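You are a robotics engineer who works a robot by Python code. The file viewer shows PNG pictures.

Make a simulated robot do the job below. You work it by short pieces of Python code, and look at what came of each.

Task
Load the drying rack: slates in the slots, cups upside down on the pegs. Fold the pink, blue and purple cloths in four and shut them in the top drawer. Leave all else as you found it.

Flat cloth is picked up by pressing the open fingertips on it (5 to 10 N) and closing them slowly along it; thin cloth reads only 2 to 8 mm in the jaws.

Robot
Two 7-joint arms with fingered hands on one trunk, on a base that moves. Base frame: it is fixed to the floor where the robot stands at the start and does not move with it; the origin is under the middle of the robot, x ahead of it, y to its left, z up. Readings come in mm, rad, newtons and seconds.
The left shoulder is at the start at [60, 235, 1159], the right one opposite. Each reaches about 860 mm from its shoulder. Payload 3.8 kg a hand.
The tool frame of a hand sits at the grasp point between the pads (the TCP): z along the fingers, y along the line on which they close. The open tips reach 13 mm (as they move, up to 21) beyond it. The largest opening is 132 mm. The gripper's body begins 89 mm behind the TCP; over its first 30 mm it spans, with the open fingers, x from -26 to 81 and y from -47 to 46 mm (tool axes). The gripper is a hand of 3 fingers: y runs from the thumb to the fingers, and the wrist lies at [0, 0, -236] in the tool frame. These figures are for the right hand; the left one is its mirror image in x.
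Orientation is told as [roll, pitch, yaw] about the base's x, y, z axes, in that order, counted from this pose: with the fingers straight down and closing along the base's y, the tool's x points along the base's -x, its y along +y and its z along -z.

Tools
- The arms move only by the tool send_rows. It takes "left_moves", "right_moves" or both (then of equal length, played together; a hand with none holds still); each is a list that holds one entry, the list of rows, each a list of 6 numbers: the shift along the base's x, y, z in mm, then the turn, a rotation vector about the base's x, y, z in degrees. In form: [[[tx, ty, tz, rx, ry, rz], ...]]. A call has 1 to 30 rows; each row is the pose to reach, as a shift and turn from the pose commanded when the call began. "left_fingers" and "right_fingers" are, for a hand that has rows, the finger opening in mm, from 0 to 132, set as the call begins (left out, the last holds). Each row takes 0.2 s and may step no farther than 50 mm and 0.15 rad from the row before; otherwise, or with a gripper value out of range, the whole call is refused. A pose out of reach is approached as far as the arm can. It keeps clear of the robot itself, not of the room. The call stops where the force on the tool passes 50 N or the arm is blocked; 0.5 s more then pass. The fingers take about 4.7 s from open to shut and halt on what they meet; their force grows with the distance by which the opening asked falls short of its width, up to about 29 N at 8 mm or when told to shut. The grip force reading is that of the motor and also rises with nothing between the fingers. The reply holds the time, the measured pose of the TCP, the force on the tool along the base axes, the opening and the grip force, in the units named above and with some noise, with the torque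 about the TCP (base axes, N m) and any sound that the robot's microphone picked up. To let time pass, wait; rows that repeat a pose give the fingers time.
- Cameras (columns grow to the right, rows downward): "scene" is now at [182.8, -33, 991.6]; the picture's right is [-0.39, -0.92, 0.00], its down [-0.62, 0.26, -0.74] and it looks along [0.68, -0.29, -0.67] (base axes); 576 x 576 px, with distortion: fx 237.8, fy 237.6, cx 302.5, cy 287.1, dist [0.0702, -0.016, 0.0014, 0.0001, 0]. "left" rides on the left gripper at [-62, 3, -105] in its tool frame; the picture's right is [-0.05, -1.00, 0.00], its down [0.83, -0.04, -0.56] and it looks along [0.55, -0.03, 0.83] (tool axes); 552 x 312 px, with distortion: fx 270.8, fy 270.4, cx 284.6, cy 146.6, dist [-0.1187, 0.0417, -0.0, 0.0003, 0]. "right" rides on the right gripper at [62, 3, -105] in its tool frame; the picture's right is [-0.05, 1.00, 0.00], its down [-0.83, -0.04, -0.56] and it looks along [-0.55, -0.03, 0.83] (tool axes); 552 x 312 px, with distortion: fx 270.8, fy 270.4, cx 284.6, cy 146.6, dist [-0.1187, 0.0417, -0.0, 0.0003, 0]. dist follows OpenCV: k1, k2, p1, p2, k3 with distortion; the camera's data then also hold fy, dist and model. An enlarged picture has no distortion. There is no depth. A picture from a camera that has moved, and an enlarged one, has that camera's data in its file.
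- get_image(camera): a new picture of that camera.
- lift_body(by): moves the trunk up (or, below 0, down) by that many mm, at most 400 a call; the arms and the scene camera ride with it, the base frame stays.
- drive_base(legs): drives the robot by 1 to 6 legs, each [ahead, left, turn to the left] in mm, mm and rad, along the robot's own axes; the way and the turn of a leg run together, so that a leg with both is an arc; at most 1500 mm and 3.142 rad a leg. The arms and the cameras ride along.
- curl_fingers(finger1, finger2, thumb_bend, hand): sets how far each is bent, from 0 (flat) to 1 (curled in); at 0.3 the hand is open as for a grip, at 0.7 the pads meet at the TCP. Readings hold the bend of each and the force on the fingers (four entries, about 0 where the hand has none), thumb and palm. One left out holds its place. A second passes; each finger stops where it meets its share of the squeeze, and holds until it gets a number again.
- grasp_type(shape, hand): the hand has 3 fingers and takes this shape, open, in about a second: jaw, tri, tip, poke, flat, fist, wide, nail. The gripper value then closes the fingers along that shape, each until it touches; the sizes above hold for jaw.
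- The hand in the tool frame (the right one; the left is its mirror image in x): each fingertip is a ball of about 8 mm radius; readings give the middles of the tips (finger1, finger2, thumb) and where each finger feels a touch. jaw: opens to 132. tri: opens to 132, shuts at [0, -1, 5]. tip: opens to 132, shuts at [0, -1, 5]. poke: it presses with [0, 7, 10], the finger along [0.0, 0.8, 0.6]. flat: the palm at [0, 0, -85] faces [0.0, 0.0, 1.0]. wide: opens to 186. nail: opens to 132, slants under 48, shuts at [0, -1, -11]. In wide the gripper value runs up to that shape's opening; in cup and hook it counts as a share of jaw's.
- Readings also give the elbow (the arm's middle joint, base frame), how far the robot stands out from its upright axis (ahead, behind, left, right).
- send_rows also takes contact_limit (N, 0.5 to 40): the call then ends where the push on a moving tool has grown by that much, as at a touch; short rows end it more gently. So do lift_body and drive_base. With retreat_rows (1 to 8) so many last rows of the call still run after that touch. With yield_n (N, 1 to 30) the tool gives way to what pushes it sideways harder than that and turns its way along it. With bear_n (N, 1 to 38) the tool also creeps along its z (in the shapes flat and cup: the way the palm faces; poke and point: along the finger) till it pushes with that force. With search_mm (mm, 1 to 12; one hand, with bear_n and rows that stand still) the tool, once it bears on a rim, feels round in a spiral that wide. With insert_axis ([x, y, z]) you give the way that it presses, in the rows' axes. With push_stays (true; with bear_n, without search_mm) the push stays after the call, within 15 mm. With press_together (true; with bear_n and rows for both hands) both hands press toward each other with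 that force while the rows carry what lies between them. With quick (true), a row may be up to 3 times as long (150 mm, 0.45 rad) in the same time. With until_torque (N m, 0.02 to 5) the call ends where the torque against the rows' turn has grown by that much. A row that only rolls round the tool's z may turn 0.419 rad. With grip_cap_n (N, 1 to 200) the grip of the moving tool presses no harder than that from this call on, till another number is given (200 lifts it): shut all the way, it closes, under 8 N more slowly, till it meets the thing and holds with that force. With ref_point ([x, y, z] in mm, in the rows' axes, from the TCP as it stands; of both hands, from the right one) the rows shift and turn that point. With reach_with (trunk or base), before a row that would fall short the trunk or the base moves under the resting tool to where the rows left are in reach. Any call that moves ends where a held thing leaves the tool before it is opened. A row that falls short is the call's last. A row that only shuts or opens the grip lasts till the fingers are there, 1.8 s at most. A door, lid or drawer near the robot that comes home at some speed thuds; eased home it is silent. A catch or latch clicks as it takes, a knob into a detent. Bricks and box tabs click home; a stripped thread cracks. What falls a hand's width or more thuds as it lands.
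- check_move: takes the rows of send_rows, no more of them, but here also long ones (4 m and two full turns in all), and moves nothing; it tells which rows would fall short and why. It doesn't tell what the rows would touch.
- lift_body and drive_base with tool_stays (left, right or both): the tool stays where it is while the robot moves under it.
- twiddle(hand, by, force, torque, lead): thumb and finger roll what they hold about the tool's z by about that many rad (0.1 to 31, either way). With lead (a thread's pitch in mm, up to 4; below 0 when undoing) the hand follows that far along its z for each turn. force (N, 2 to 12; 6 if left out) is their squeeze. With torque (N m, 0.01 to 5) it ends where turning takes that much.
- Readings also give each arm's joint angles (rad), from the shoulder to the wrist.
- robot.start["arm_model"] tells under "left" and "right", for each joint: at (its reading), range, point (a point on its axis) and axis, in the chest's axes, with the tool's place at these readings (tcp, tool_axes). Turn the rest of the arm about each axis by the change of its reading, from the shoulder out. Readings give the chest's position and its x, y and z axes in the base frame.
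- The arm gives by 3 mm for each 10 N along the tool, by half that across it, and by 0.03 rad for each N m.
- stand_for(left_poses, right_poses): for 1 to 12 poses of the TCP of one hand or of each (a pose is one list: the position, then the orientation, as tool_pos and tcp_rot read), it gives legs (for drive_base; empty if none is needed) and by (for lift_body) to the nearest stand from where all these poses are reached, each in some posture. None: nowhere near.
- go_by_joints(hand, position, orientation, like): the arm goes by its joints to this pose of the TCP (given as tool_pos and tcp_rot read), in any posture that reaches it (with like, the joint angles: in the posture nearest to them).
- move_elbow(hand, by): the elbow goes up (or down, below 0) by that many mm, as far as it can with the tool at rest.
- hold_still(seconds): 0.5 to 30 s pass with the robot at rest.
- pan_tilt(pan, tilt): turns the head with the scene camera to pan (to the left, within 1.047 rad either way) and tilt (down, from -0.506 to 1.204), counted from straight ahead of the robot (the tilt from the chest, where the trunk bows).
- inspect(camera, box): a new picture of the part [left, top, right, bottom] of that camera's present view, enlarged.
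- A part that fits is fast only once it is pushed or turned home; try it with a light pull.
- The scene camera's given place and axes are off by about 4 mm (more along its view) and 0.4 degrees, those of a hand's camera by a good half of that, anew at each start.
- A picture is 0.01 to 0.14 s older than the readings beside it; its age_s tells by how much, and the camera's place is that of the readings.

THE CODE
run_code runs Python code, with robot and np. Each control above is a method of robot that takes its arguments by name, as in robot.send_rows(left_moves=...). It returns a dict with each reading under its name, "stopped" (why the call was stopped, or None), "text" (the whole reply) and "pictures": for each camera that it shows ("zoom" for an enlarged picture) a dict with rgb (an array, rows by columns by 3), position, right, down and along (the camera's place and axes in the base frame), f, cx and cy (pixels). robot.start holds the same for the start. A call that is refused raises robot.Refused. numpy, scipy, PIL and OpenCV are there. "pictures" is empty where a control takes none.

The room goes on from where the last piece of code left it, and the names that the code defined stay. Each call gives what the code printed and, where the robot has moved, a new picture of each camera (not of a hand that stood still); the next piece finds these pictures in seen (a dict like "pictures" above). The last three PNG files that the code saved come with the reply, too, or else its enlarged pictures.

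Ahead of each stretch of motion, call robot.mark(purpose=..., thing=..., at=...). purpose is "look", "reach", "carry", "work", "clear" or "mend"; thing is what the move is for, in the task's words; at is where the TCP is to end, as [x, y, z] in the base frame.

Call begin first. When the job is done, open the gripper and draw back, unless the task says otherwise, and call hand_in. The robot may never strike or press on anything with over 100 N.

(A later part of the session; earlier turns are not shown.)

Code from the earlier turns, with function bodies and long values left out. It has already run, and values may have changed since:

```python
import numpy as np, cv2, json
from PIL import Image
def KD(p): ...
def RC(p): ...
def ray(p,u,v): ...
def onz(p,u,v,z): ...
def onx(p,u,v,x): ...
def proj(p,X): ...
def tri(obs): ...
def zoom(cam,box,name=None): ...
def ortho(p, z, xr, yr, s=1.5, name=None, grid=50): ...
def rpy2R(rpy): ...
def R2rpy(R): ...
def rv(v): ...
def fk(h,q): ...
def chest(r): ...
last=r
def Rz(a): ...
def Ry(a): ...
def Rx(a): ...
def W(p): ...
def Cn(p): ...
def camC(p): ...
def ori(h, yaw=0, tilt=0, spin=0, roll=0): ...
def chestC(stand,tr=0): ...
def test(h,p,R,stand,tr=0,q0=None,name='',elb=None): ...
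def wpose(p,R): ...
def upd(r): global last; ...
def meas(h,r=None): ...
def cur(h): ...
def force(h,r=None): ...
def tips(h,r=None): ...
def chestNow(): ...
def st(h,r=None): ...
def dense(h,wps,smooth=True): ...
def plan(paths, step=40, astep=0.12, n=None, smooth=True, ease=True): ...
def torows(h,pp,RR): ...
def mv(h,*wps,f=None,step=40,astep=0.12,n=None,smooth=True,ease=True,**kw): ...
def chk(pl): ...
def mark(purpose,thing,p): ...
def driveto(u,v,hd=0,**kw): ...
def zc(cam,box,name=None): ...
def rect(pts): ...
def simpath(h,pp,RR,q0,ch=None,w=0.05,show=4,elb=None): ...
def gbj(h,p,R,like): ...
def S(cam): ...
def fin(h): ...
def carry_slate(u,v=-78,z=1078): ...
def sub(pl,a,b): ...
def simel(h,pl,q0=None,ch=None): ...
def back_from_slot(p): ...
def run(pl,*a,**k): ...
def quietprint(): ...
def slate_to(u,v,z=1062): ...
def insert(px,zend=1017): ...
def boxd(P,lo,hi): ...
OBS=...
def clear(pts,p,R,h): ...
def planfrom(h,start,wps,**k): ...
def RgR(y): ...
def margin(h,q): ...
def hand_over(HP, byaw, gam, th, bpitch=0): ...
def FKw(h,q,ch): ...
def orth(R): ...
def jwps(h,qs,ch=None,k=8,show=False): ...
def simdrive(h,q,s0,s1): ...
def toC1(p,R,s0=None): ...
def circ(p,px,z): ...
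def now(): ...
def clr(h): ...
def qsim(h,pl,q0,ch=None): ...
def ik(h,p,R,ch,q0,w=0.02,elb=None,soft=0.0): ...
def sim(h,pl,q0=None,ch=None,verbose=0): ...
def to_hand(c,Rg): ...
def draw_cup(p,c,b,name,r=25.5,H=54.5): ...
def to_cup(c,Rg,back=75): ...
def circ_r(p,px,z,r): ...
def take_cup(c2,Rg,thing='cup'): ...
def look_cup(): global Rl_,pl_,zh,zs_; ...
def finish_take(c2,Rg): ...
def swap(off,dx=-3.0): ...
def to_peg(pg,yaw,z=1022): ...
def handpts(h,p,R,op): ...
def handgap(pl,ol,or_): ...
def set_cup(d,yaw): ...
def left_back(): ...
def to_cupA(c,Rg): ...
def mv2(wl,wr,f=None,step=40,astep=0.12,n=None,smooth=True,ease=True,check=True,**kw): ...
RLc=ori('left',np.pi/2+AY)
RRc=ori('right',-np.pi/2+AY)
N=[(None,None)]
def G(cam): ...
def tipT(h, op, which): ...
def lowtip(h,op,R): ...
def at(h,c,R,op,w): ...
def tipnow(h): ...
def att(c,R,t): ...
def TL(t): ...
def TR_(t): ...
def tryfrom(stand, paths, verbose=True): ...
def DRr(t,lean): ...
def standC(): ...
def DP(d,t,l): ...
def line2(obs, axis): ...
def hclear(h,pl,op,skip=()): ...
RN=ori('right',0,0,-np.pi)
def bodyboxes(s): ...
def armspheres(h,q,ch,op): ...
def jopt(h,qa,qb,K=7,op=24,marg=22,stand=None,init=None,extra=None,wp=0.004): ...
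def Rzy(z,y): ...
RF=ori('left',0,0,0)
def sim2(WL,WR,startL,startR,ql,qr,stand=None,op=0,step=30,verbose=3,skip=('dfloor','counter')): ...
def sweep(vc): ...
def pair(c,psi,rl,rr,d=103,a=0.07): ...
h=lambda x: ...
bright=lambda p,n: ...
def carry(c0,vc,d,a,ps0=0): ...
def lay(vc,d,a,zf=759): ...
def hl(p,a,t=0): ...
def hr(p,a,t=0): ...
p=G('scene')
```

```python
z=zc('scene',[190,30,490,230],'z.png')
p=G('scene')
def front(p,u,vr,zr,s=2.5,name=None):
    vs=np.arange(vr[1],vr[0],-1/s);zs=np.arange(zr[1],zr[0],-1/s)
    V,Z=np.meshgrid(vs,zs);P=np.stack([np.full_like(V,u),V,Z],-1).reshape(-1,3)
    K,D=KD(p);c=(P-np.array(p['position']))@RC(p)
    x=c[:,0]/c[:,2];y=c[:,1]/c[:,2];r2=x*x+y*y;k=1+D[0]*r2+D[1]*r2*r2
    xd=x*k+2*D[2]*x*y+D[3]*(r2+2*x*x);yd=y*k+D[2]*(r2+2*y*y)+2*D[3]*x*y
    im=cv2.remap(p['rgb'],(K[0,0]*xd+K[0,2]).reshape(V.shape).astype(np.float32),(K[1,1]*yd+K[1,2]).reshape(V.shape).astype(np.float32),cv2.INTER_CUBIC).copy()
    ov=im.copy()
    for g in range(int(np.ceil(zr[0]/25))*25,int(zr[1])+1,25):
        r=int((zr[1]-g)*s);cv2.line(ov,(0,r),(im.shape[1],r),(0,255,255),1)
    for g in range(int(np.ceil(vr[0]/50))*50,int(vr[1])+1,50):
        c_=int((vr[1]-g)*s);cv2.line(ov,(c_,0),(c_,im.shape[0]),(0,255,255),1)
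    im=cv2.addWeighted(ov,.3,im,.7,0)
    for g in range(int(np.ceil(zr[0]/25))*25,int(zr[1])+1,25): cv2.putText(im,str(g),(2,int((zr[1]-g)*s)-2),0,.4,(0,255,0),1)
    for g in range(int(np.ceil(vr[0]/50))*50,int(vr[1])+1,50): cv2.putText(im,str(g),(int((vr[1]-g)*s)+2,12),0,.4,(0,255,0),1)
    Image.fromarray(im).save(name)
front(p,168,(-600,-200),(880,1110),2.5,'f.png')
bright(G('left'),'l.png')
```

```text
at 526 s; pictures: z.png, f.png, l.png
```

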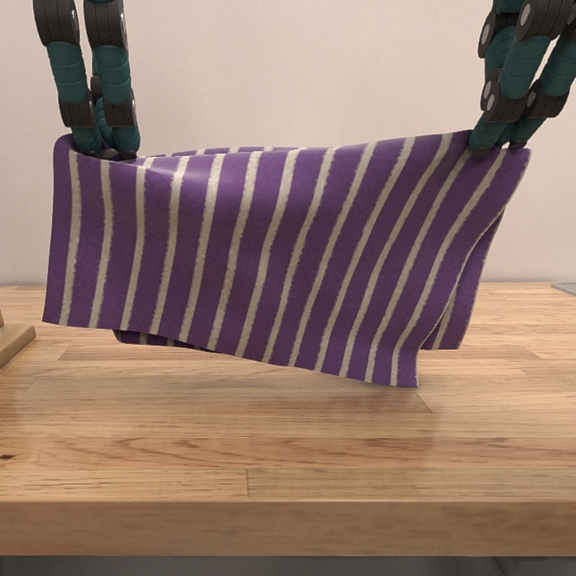

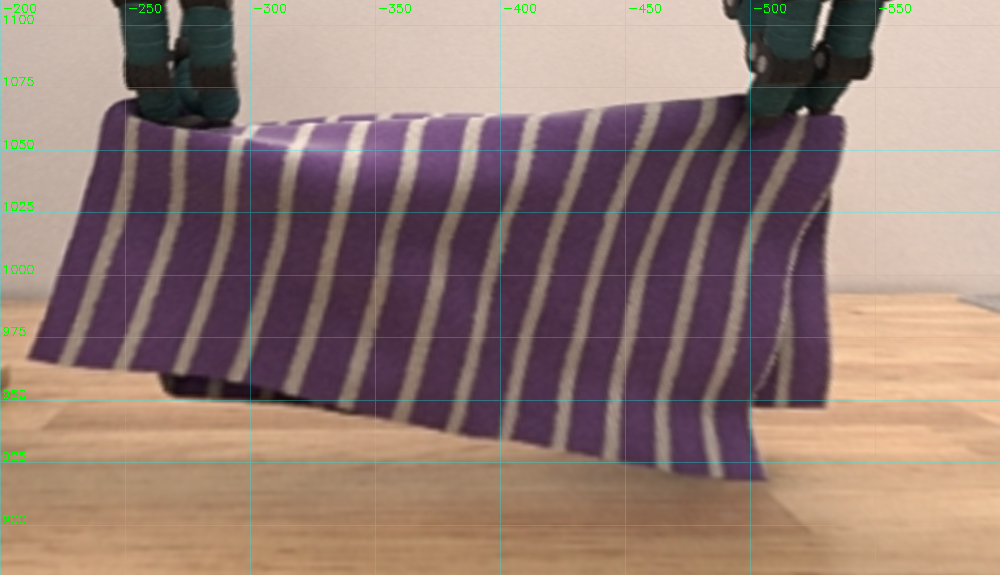

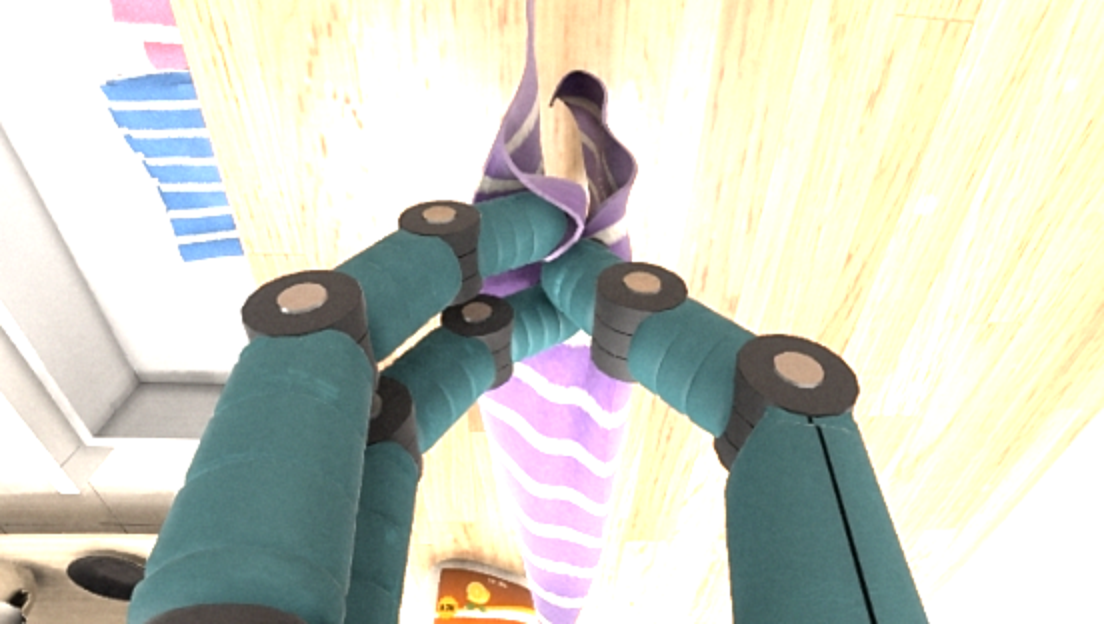

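```python
zs=zc('scene',[190,30,490,230],'z.png')
zr=zc('right',[200,0,360,160],'zr.png')
zl=zc('left',[200,0,360,160],'zl.png')
print(zs['position'],zr['position'],zl['position'],zr['rgb'].shape)
```

```text
[-221.31 -347.36 1054.9 ] [ 159.81 -582.98 1176.6 ] [ 161.76 -213.81 1176.1 ] (315, 552, 3)
at 526 s; pictures: z.png, zr.png, zl.png
```

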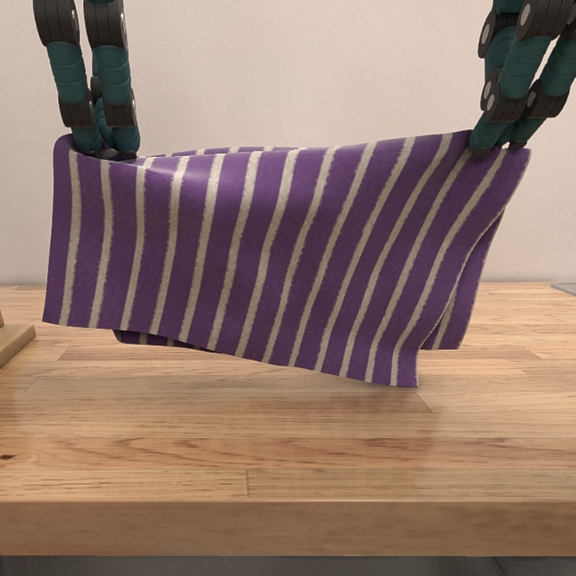

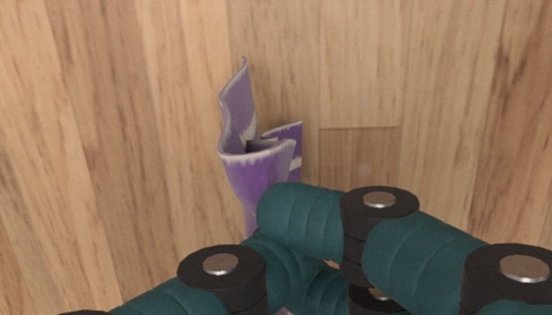

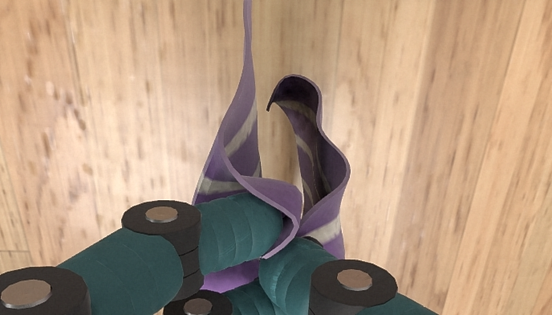

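```python
print('near right',tri([(zs,417,387),(zr,302,121)]))
print('far right',tri([(zs,461,349),(zr,244,57)]))
print('far left',tri([(zs,121,343),(zl,268,110)]))
for u in (150,160,170): print('near left',u,onx(zs,42,322,u), proj(zl,onx(zs,42,322,u)))
print('top right',tri([(zs,529,150),(zr,255,153)]))
```

```text
near right (array([ 168.53, -509.39,  916.4 ]), [1.9, 1.9])
far right (array([ 191.35, -545.15,  940.12]), [0.6, 0.6])
far left (array([ 169.4 , -270.27,  950.84]), [1.7, 1.7])
near left 150 [ 150.   -217.28  969.57] [216.09 -43.47]
near left 160 [ 160.   -213.77  967.27] [245.92 -54.09]
near left 170 [ 170.   -210.27  964.98] [275.52 -64.63]
top right (array([ 175.23, -542.52, 1062.48]), [2.2, 2.2])
at 526 s; pictures: none, as the robot has not moved
```

```python
WL=[((203,-276,1062),TL(.12)),((192,-276,1027),TL(.17)),((145,-276,990),TL(.25)),((95,-276,957),TL(.3)),((51,-276,942),TL(.3))]
WR=[((197,-521,1080),TR_(.12)),((184,-520,1050),TR_(.17)),((133,-521,1004),TR_(.25)),((78,-521,962),TR_(.3)),((32,-521,942),TR_(.3))]
ql,qr,pl=sim2(WL,WR,cur('left'),cur('right'),last['left_joint angles'],last['right_joint angles'],op=0,step=22,verbose=3)
t=chk(pl)
```

```text
0 [ 186. -276. 1072.] e0 gap 149 body 169 lhead obs 81 rbottletop mar 0.34 rJ6 el [ -89. -122. 1310.] [ -87. -677. 1263.]
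3 [ 192. -276. 1028.] e0 gap 149 body 179 lhead obs 76 rbottletop mar 0.46 rJ6 el [ -87. -103. 1304.] [ -92. -700. 1249.]
6 [ 152. -276.  995.] e0 gap 150 body 187 lhead obs 75 rbottletop mar 0.56 rJ6 el [ -97.  -71. 1324.] [-112. -746. 1234.]
9 [ 110. -276.  965.] e0 gap 150 body 162 lhead obs 73 rbottle mar 0.56 lJ3 el [-104.  -59. 1336.] [-129. -775. 1220.]
12 [  60. -276.  944.] e0 gap 150 body 124 lhead obs 83 lcups mar 0.45 rJ4 el [-110.  -57. 1347.] [-144. -794. 1210.]
13 [  51. -276.  942.] e0 gap 150 body 117 lhead obs 84 lcups mar 0.42 rJ4 el [-111.  -56. 1349.] [-146. -797. 1209.]
ALL e0 gap 149 body 117 lhead obs 71 rbottletop mar 0.34 rJ6 [ 2.11  0.71 -2.07  1.88 -1.57  0.83  1.55] [ 1.43  1.11 -1.31  2.1   1.25 -1.36 -1.79]
every row is in reach
left fingertips at the last pose, as now bent (base frame): [[476.0, -123.0, 933.0], [479.0, -148.0, 935.0], [485.0, -136.0, 937.0]]
right fingertips at the last pose, as now bent (base frame): [[427.0, -389.0, 938.0], [427.0, -364.0, 934.0], [431.0, -377.0, 938.0]]
at 526 s; pictures: scene
```

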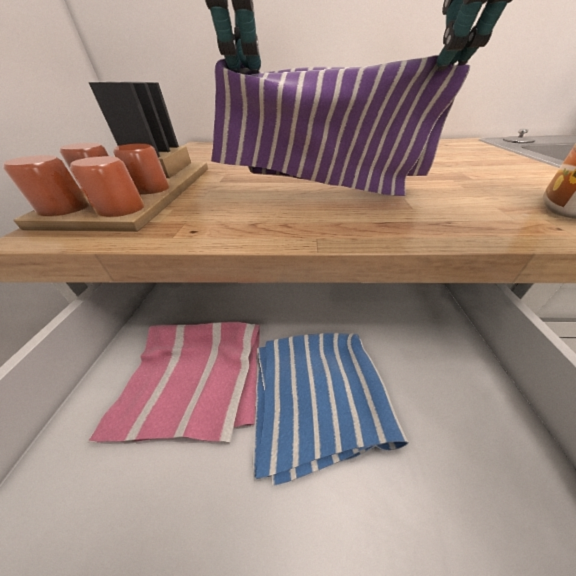

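```python
mark('work','purple cloth',(51,-276,942))
run(pl)
p=G('scene');ortho(p,919,(-50,260),(-640,-130),2,'o.png')
```

```text
left p [  51.6 -275.7  938.6] z [ 0.29 -0.   -0.96] y [-0.96  0.   -0.29] F [-0.1 -1.2  0.3] M [-0.01 -0.    0.  ] open 0.0 grip 20.6 elbow [-111.  -61. 1351.] q [ 2.12  0.69 -2.09  1.87 -1.55  0.81  1.53] stop None
right p [  32.7 -521.3  938.6] z [ 0.29 -0.   -0.96] y [-0.96 -0.   -0.29] F [ 0.3  0.8 -0.6] M [0.06 0.05 0.03] open 0.0 grip 20.2 elbow [-145. -796. 1207.] q [ 1.42  1.1  -1.32  2.09  1.25 -1.36 -1.8 ] stop None
   left joints allow a turn about the tool's z of: [4.538, -1.745] | right joints allow a turn about the tool's z of: [5.061, -1.222]
at 530 s; pictures: scene, right, left, o.png
```

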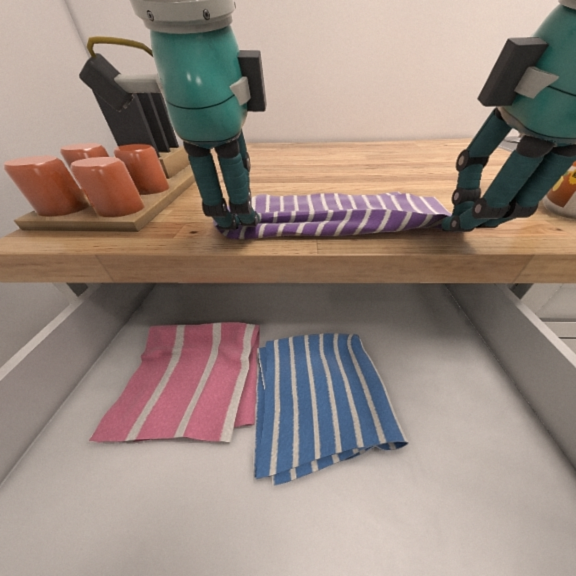

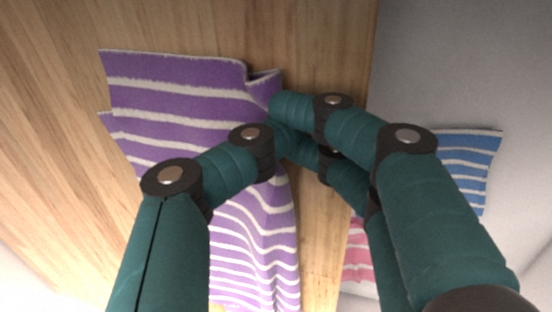

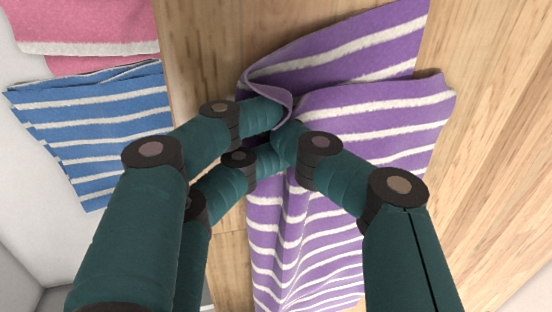

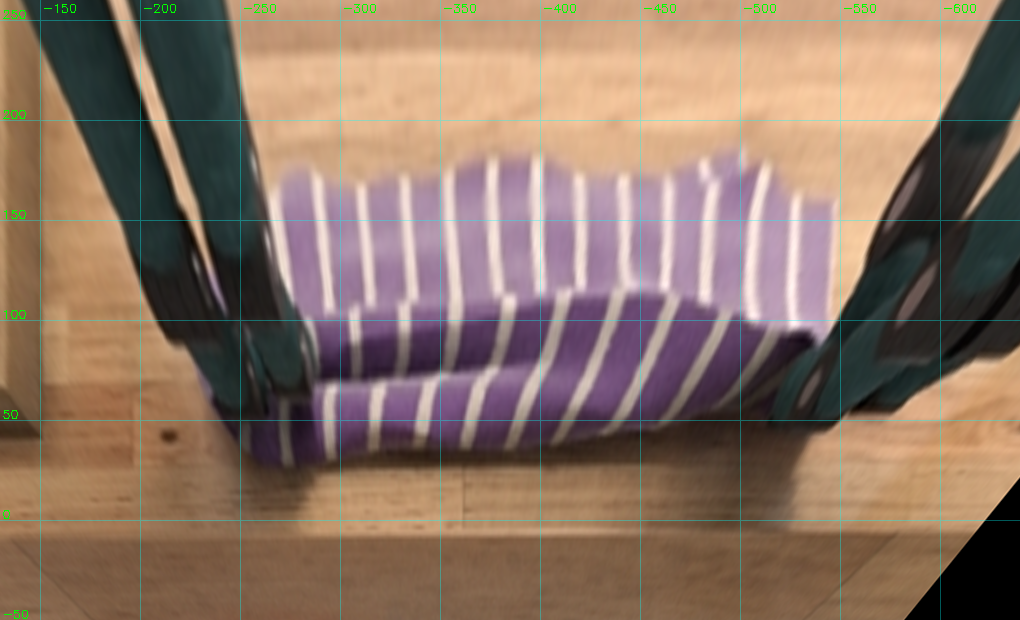

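```python
pr=G('right');plf=G('left');bright(pr,'r.png');bright(plf,'l.png')
print('top R',onz(pr,99,50,920),'bot R',onz(pr,98,113,918),'top R edge near',onz(pr,240,60,922))
print('top L',onz(plf,457,92,920),onz(plf,440,70,920),'bot L edge',onz(plf,432,0,918),onz(plf,414,72,918),onz(plf,400,0,918),onz(plf,300,38,922))
ortho(pr,919,(-20,230),(-620,-380),2.5,'o.png')
```

```text
top R [ 151.29 -552.51  920.  ] bot R [ 179.62 -507.21  918.  ] top R edge near [  57.93 -548.13  922.  ]
top L [ 173.14 -271.08  920.  ] [ 151.69 -256.09  920.  ] bot L edge [ 132.58 -219.72  918.  ] [ 134.42 -257.65  918.  ] [ 113.02 -220.92  918.  ] [  61.7  -238.49  922.  ]
at 530 s; pictures: r.png, l.png, o.png
```

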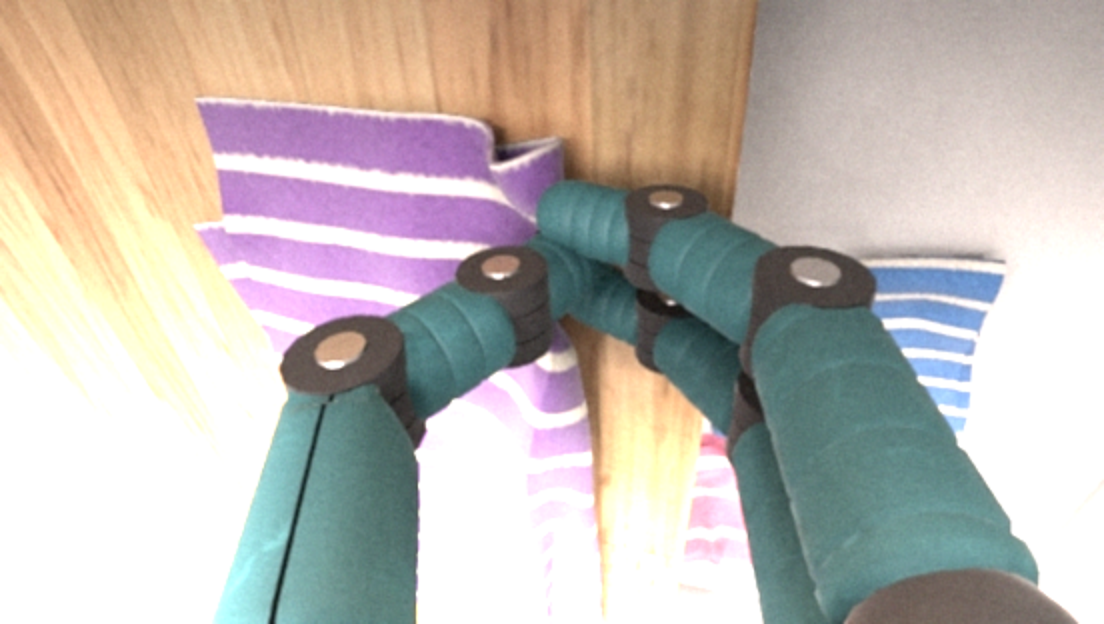

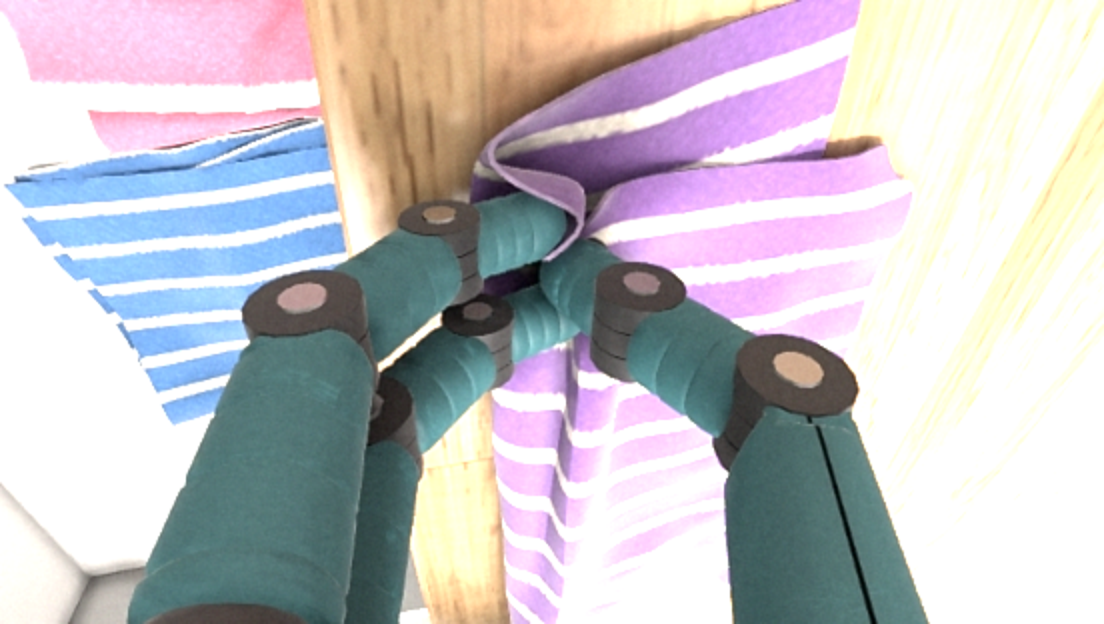

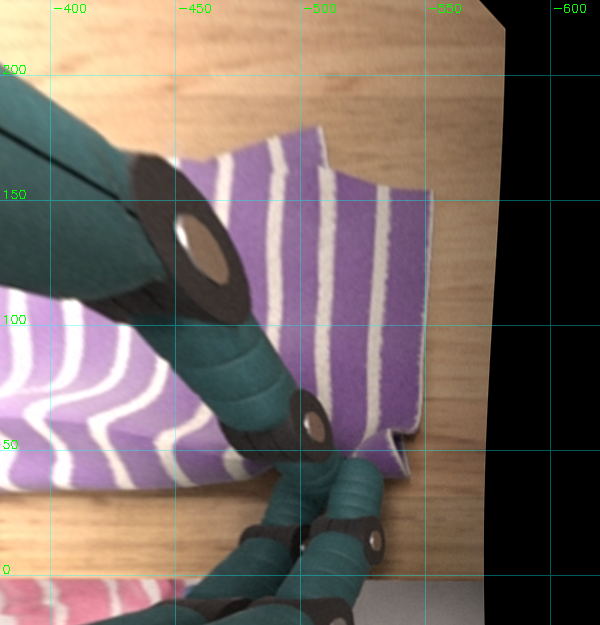

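```python
mark('work','purple cloth',(19,-276,941))
mv('left',((19,-276,941),TL(.3)),step=8)
plf=G('left');bright(plf,'l.png');pr=G('right');bright(pr,'r.png')
p=G('scene');ortho(p,919,(-50,260),(-640,-130),2,'o.png')
```

```text
left p [  18.9 -275.8  939.8] z [ 0.29  0.   -0.96] y [-0.96  0.   -0.29] F [ 0.  -1.5  0.1] M [ 0.02 -0.04  0.01] open 0.0 grip 20.3 elbow [-117.  -65. 1365.] q [ 2.17  0.7  -2.12  2.   -1.61  0.79  1.67] stop None
   left joints allow a turn about the tool's z of: [4.538, -1.222]
at 531 s; pictures: scene, left, l.png, r.png, o.png
```

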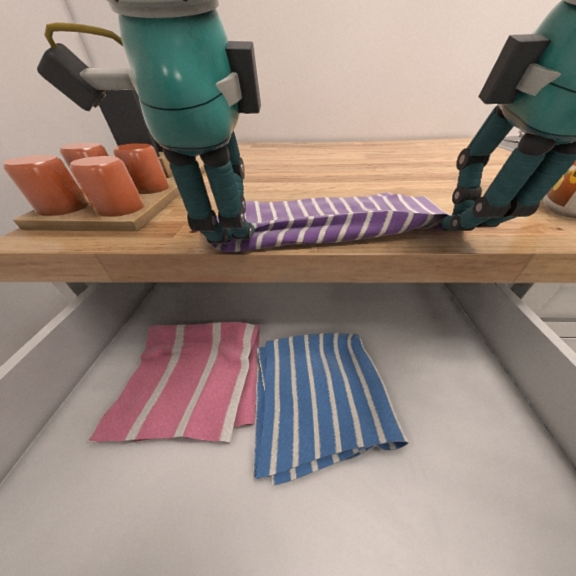

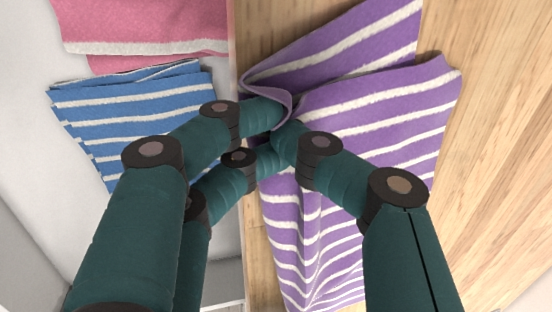

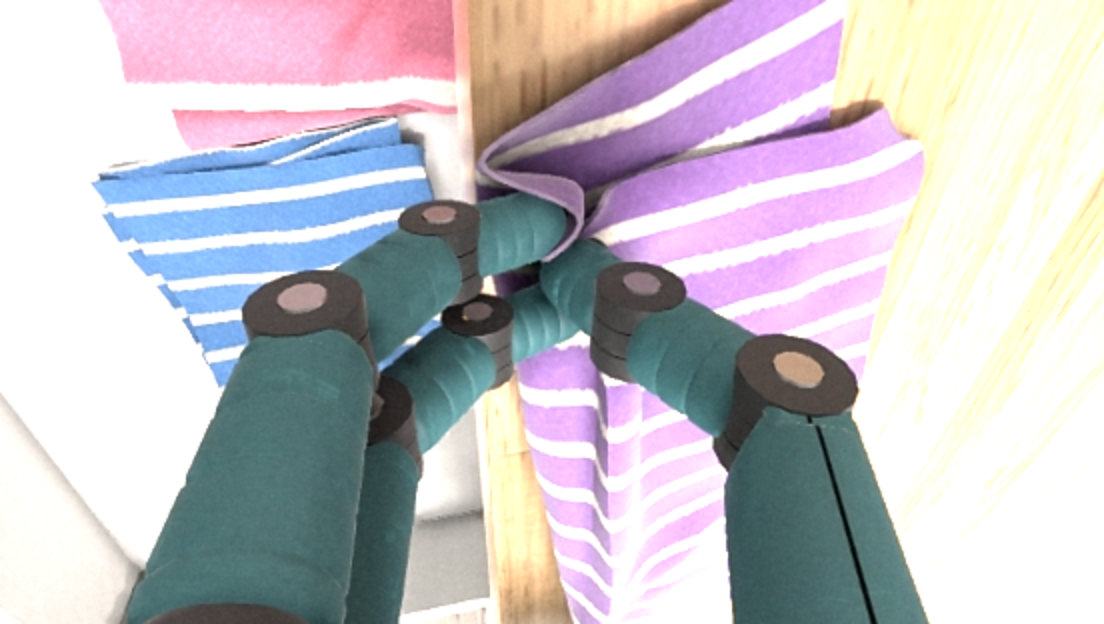

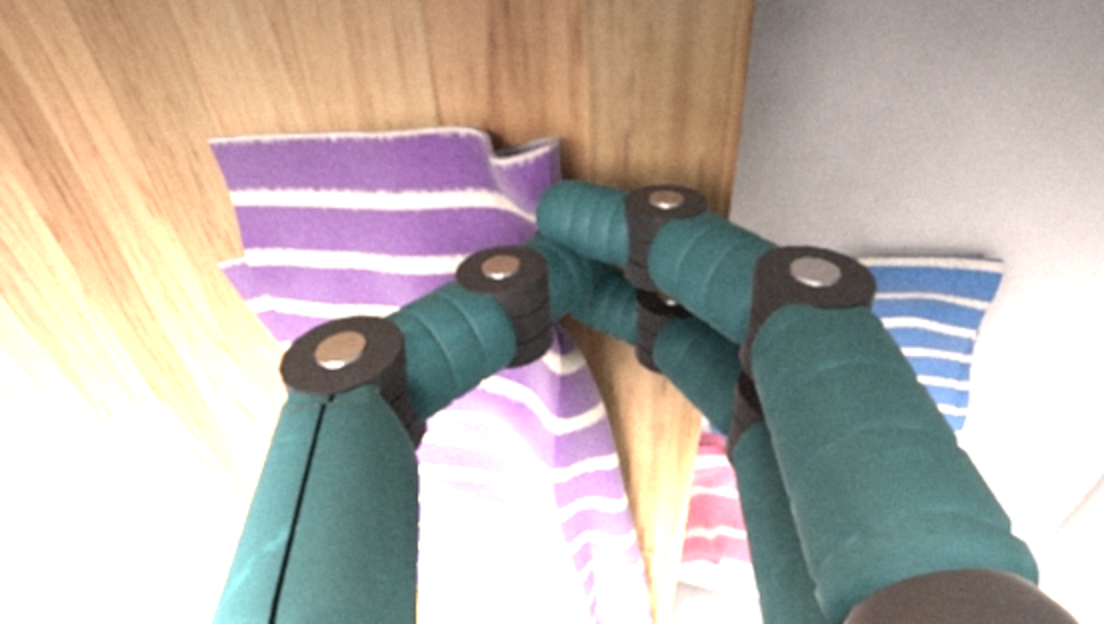

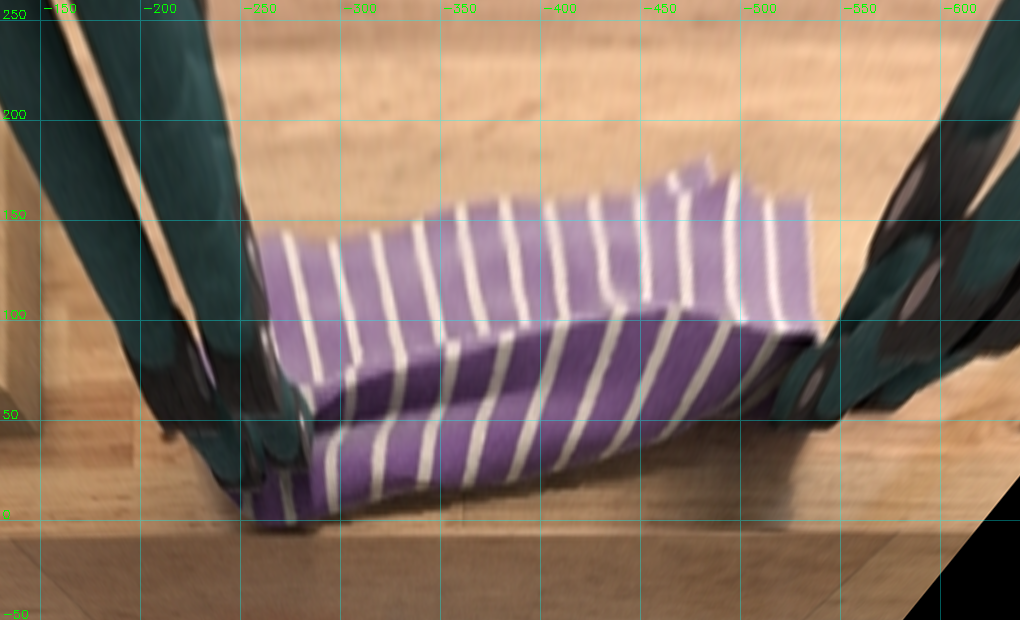

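```python
mark('mend','purple cloth',(21,-296,934))
mv('left',((19,-276,935),TL(.3)),n=1,hold=2,f=16)
mv('left',((20,-296,934),TL(.3)),step=8)
plf=G('left');bright(plf,'l.png')
zc('scene',[180,150,480,300],'z.png');fin('left')
```

```text
left p [  18.8 -274.9  934. ] z [ 0.29  0.01 -0.96] y [-0.96  0.   -0.29] F [0.  0.  0.5] M [ 0.03 -0.01  0.02] open 17.2 grip 0.0 elbow [-116.  -65. 1362.] q [ 2.16  0.69 -2.12  2.   -1.62  0.79  1.68] stop None
   left joints allow a turn about the tool's z of: [4.712, -1.222]
left p [  19.5 -295.4  933.8] z [ 0.29  0.01 -0.96] y [-0.96  0.   -0.29] F [-0.1  0.4  0.4] M [-0.02 -0.01  0.01] open 15.8 grip 0.1 elbow [-111.  -81. 1358.] q [ 2.16  0.64 -2.09  1.96 -1.6   0.81  1.69] stop None
   left joints allow a turn about the tool's z of: [4.712, -1.222]
[0.0, 0.0, 0.0, 0.0, 0.0, 0.0] [[-11.9, 16.7, 5.0], [11.9, 16.2, 5.0], [0.6, -16.7, 3.9]] None
at 533 s; pictures: scene, left, l.png, z.png
```

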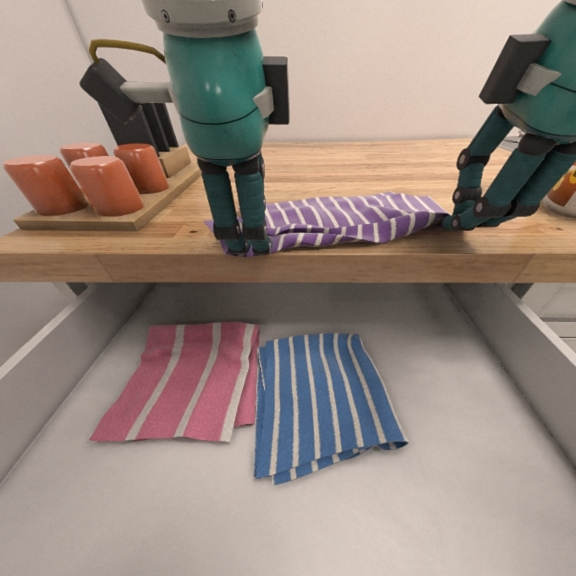

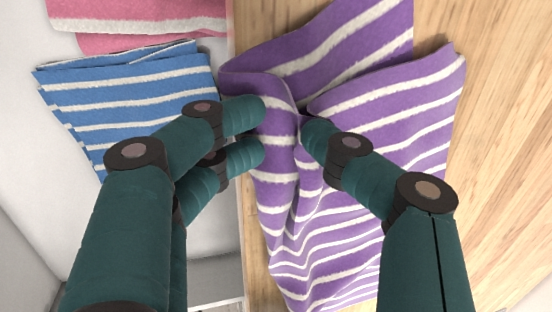

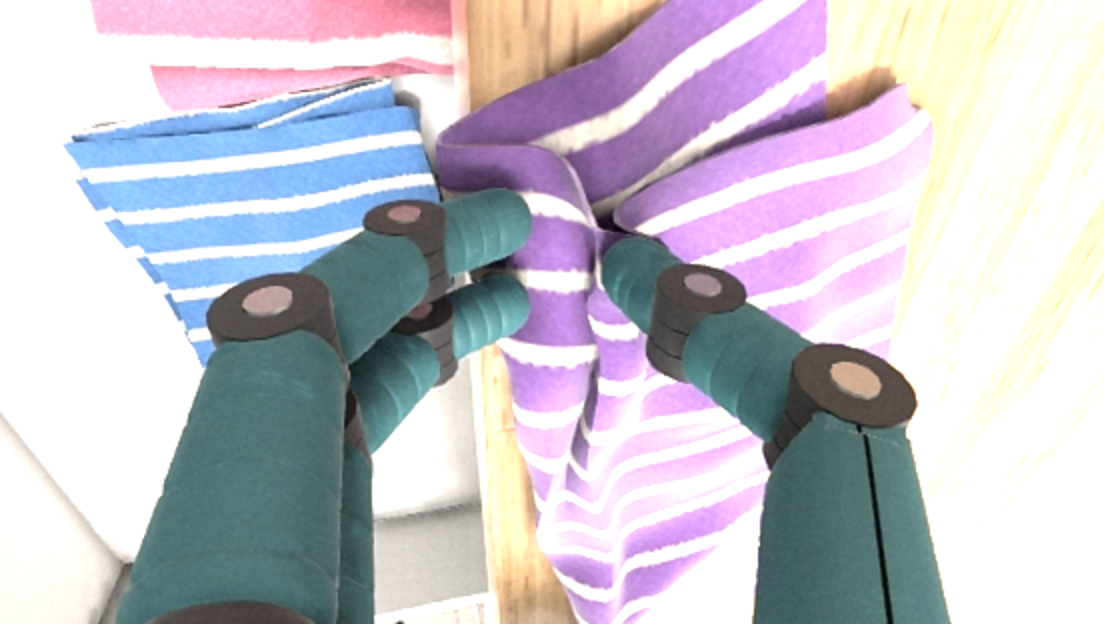

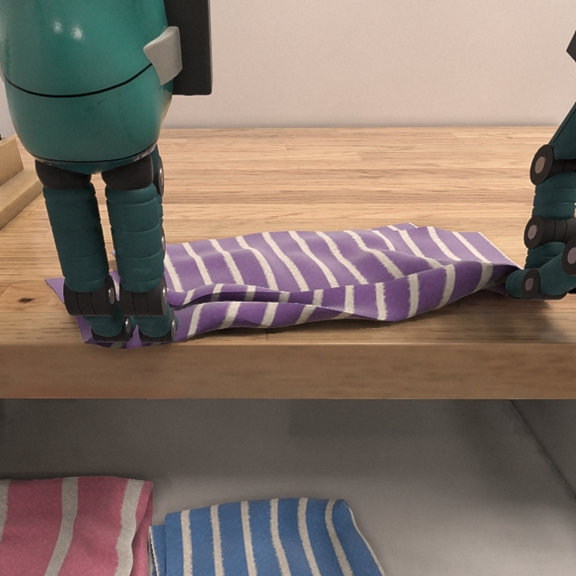

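```python
mark('mend','purple cloth',(22,-296,931))
mv('left',((22,-296,932),TL(.3)),n=1,hold=5,f=0)
fin('left');bright(G('left'),'l0.png')
mark('mend','purple cloth',(120,-288,1085))
WL=[((45,-292,975),TL(.22)),((95,-289,1040),TL(.12)),((130,-288,1088),TL(.06))]
WR=[((52,-521,975),TR_(.22)),((97,-521,1040),TR_(.12)),((130,-521,1088),TR_(.06))]
ql,qr,pl=sim2(WL,WR,cur('left'),cur('right'),last['left_joint angles'],last['right_joint angles'],op=0,step=25,verbose=0)
run(sub(pl,0,3));bright(G('left'),'l.png');fin('left')
```

```text
left p [  22.3 -295.7  931.3] z [ 0.29  0.   -0.96] y [-0.96  0.   -0.29] F [-0.2  0.1  0.3] M [-0.01 -0.03  0.01] open 0.0 grip 20.0 elbow [-109.  -82. 1356.] q [ 2.15  0.63 -2.1   1.94 -1.6   0.8   1.69] stop None
   left joints allow a turn about the tool's z of: [4.712, -1.222]
[0.0, 0.0, 0.1, 0.1, 0.0, 0.0] [[-12.0, 2.1, 5.5], [11.7, 0.9, 4.7], [0.2, -0.6, 3.1]] None
ALL e0 gap 131 body 100 lhead obs 81 rbottletop mar 0.32 rJ6 [ 2.11  0.62 -1.82  1.15 -0.99  1.39  0.82] [ 1.73  0.9  -1.23  1.33  1.7  -1.69 -2.32]
left p [  50.7 -291.9  984.2] z [ 0.2   0.01 -0.98] y [-0.98  0.   -0.2 ] F [-0.3 -0.2  0.3] M [ 0.05 -0.04  0.01] open 0.0 grip 19.7 elbow [-117.  -64. 1365.] q [ 2.16  0.7  -2.    1.77 -1.29  0.94  1.32] stop None
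right p [  56.1 -520.8  981.8] z [ 0.2   0.   -0.98] y [-0.98 -0.   -0.2 ] F [ 0.2 -0.4 -0.6] M [0.05 0.04 0.01] open 0.0 grip 20.0 elbow [-136. -782. 1230.] q [ 1.53  1.08 -1.28  1.92  1.47 -1.43 -1.96] stop None
   left joints allow a turn about the tool's z of: [4.363, -2.094] | right joints allow a turn about the tool's z of: [4.887, -1.047]
[0.1, 0.0, 0.0, 0.0, 0.0, 0.0] [[-12.4, 0.3, 5.3], [11.7, 0.9, 4.7], [0.2, -0.6, 3.1]] None
at 536 s; pictures: scene, right, left, l0.png, l.png
```

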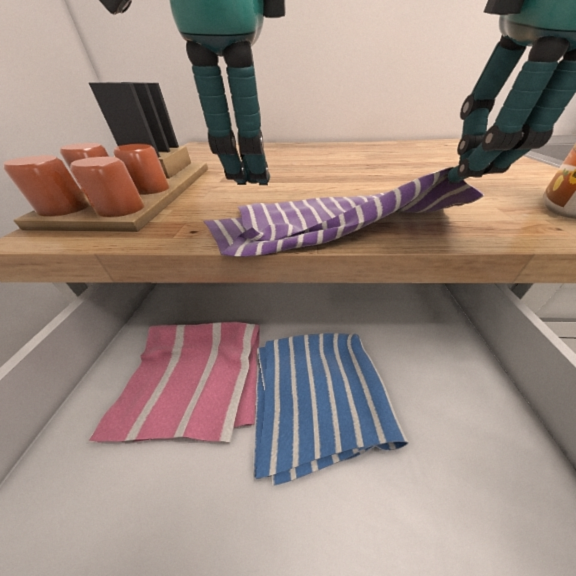

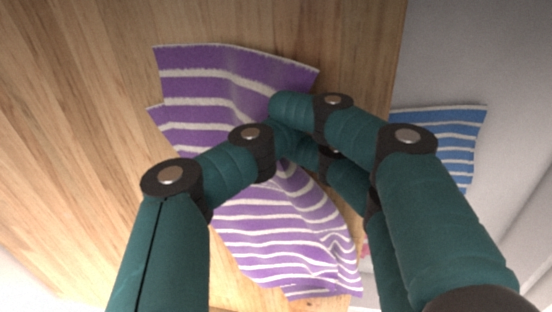

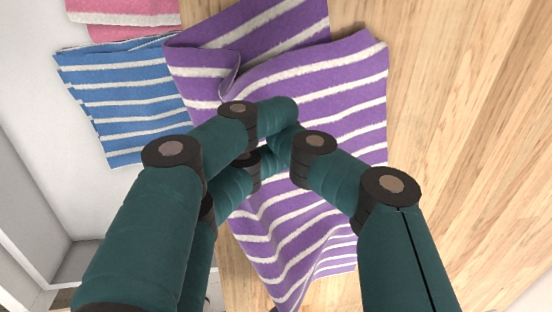

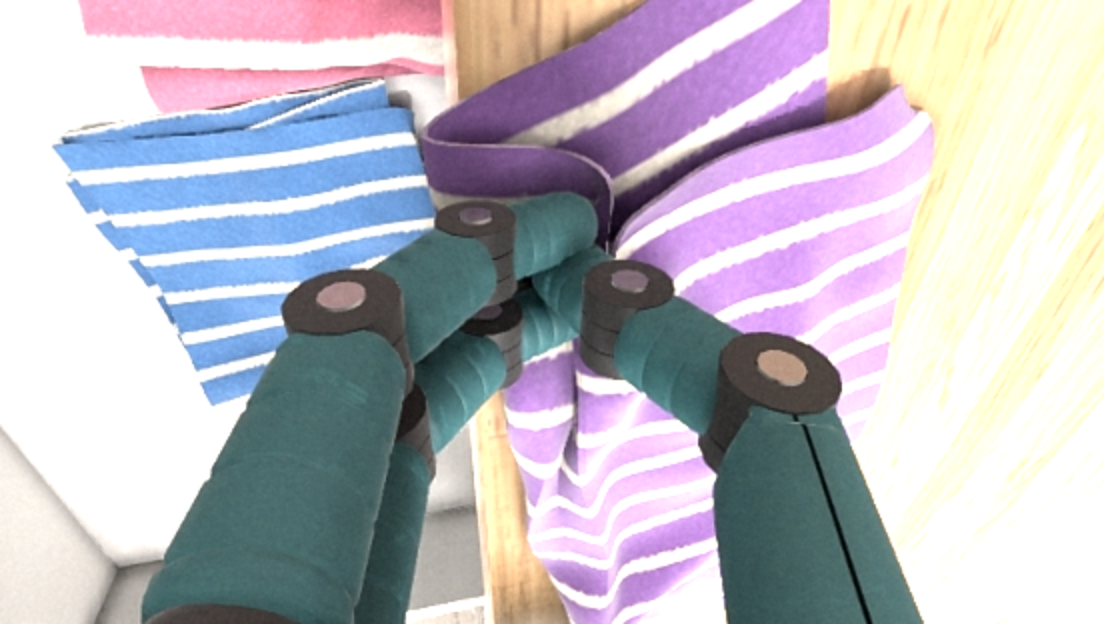

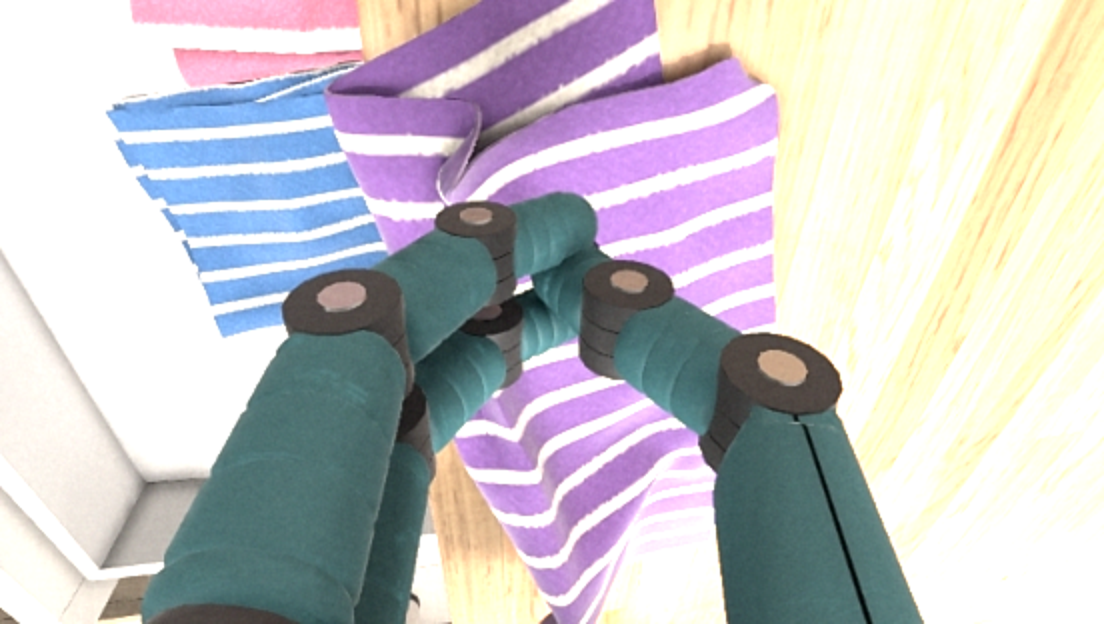

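```python
plf=G('left');pr=G('right');p=G('scene')
ortho(plf,920,(-60,200),(-480,-170),3,'ol.png',25)
ortho(pr,920,(-60,230),(-600,-200),2.5,'or.png',25)
zc('scene',[190,140,500,290],'z.png')
st('left');st('right')
```

```text
left p [  50.7 -291.9  984.2] z [ 0.2   0.01 -0.98] y [-0.98  0.   -0.2 ] F [-0.3 -0.2  0.3] M [ 0.05 -0.04  0.01] open 0.0 grip 19.7 elbow [-117.  -64. 1365.] q [ 2.16  0.7  -2.    1.77 -1.29  0.94  1.32] stop None
right p [  56.1 -520.8  981.8] z [ 0.2   0.   -0.98] y [-0.98 -0.   -0.2 ] F [ 0.2 -0.4 -0.6] M [0.05 0.04 0.01] open 0.0 grip 20.0 elbow [-136. -782. 1230.] q [ 1.53  1.08 -1.28  1.92  1.47 -1.43 -1.96] stop None
at 537 s; pictures: ol.png, or.png, z.png
```

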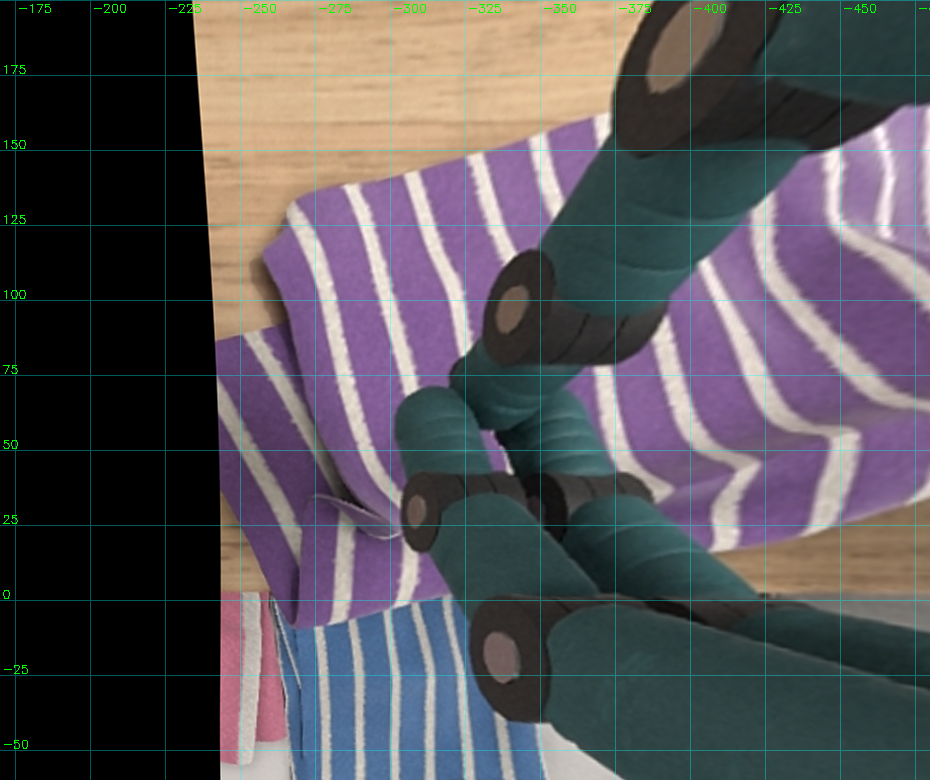

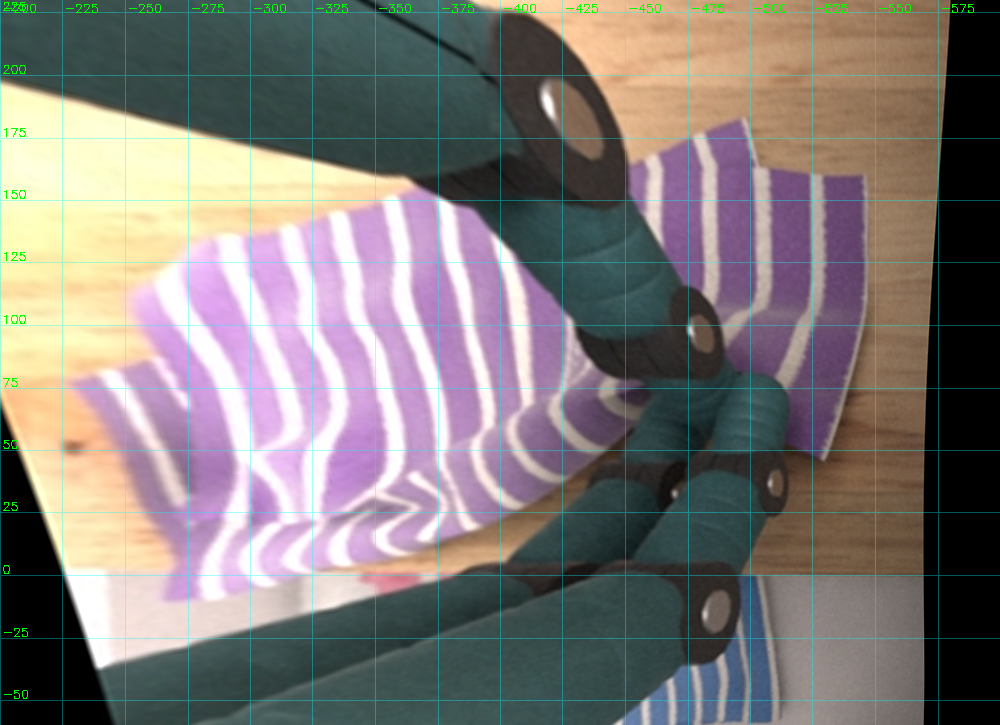

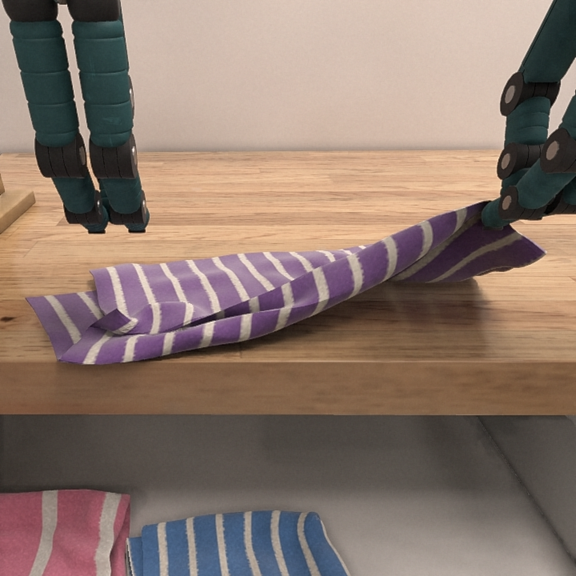

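```python
RB=Rz(.26)@RF
WL=[((92,-293,975),Rz(.8)@RF),((121,-294,950),RB)]
WR=[((50,-516,960),TR_(.25)),((45,-511,943),TR_(.3))]
ql,qr,pl=sim2(WL,WR,cur('left'),cur('right'),last['left_joint angles'],last['right_joint angles'],op=39,step=30,verbose=4)
t=chk(pl)
mark('mend','purple cloth',(121,-294,950))
run(pl,{'left':39})
plf=G('left');ortho(plf,919,(30,200),(-400,-190),4,'ol.png',25);print(tips('left'))
```

```text
0 [  54. -292.  984.] e0 gap 133 body 145 lhead obs 84 rbottle mar 0.57 lJ3 el [-116.  -60. 1361.] [-137. -783. 1230.]
4 [  76. -292.  980.] e0 gap 136 body 167 rhead obs 87 rbottle mar 0.55 rJ4 el [-100.  -59. 1325.] [-137. -784. 1224.]
8 [ 100. -293.  971.] e0 gap 141 body 155 rhead obs 92 rbottle mar 0.51 rJ4 el [ -86.  -76. 1293.] [-137. -785. 1217.]
12 [ 121. -294.  950.] e0 gap 146 body 142 rhead obs 92 lcups mar 0.47 rJ4 el [ -79.  -86. 1266.] [-137. -785. 1210.]
ALL e0 gap 133 body 142 rhead obs 84 rbottle mar 0.47 rJ4 [ 1.85  0.55 -1.77  1.18 -1.17  1.26 -0.41] [ 1.46  1.07 -1.33  2.04  1.26 -1.35 -1.81]
every row is in reach
left fingertips at the last pose, as now bent (base frame): [[559.0, -160.0, 945.0], [535.0, -163.0, 946.0], [548.0, -169.0, 947.0]]
right fingertips at the last pose, as now bent (base frame): [[441.0, -381.0, 941.0], [442.0, -356.0, 937.0], [445.0, -369.0, 941.0]]
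left p [ 120.9 -294.4  950.5] z [ 0.01  0.02 -1.  ] y [-0.26  0.97  0.01] F [-0.1 -0.1  0.1] M [ 0.03 -0.02  0.01] open 37.6 grip 0.1 elbow [ -79.  -88. 1269.] q [ 1.87  0.55 -1.78  1.2  -1.18  1.26 -0.39] stop None
right p [  45.3 -511.8  942.4] z [ 0.29 -0.   -0.96] y [-0.96  0.   -0.29] F [-0.2 -0.4 -0.9] M [ 0.06 -0.02  0.03] open 0.0 grip 20.4 elbow [-136. -785. 1209.] q [ 1.46  1.07 -1.33  2.04  1.27 -1.36 -1.81] stop None
   left joints allow a turn about the tool's z of: [2.618, -3.84] | right joints allow a turn about the tool's z of: [5.061, -1.222]
[[ 125.44 -264.51  945.46]
 [ 102.87 -271.05  944.72]
 [ 128.72 -320.99  945.62]]
at 540 s; pictures: scene, right, left, ol.png
```

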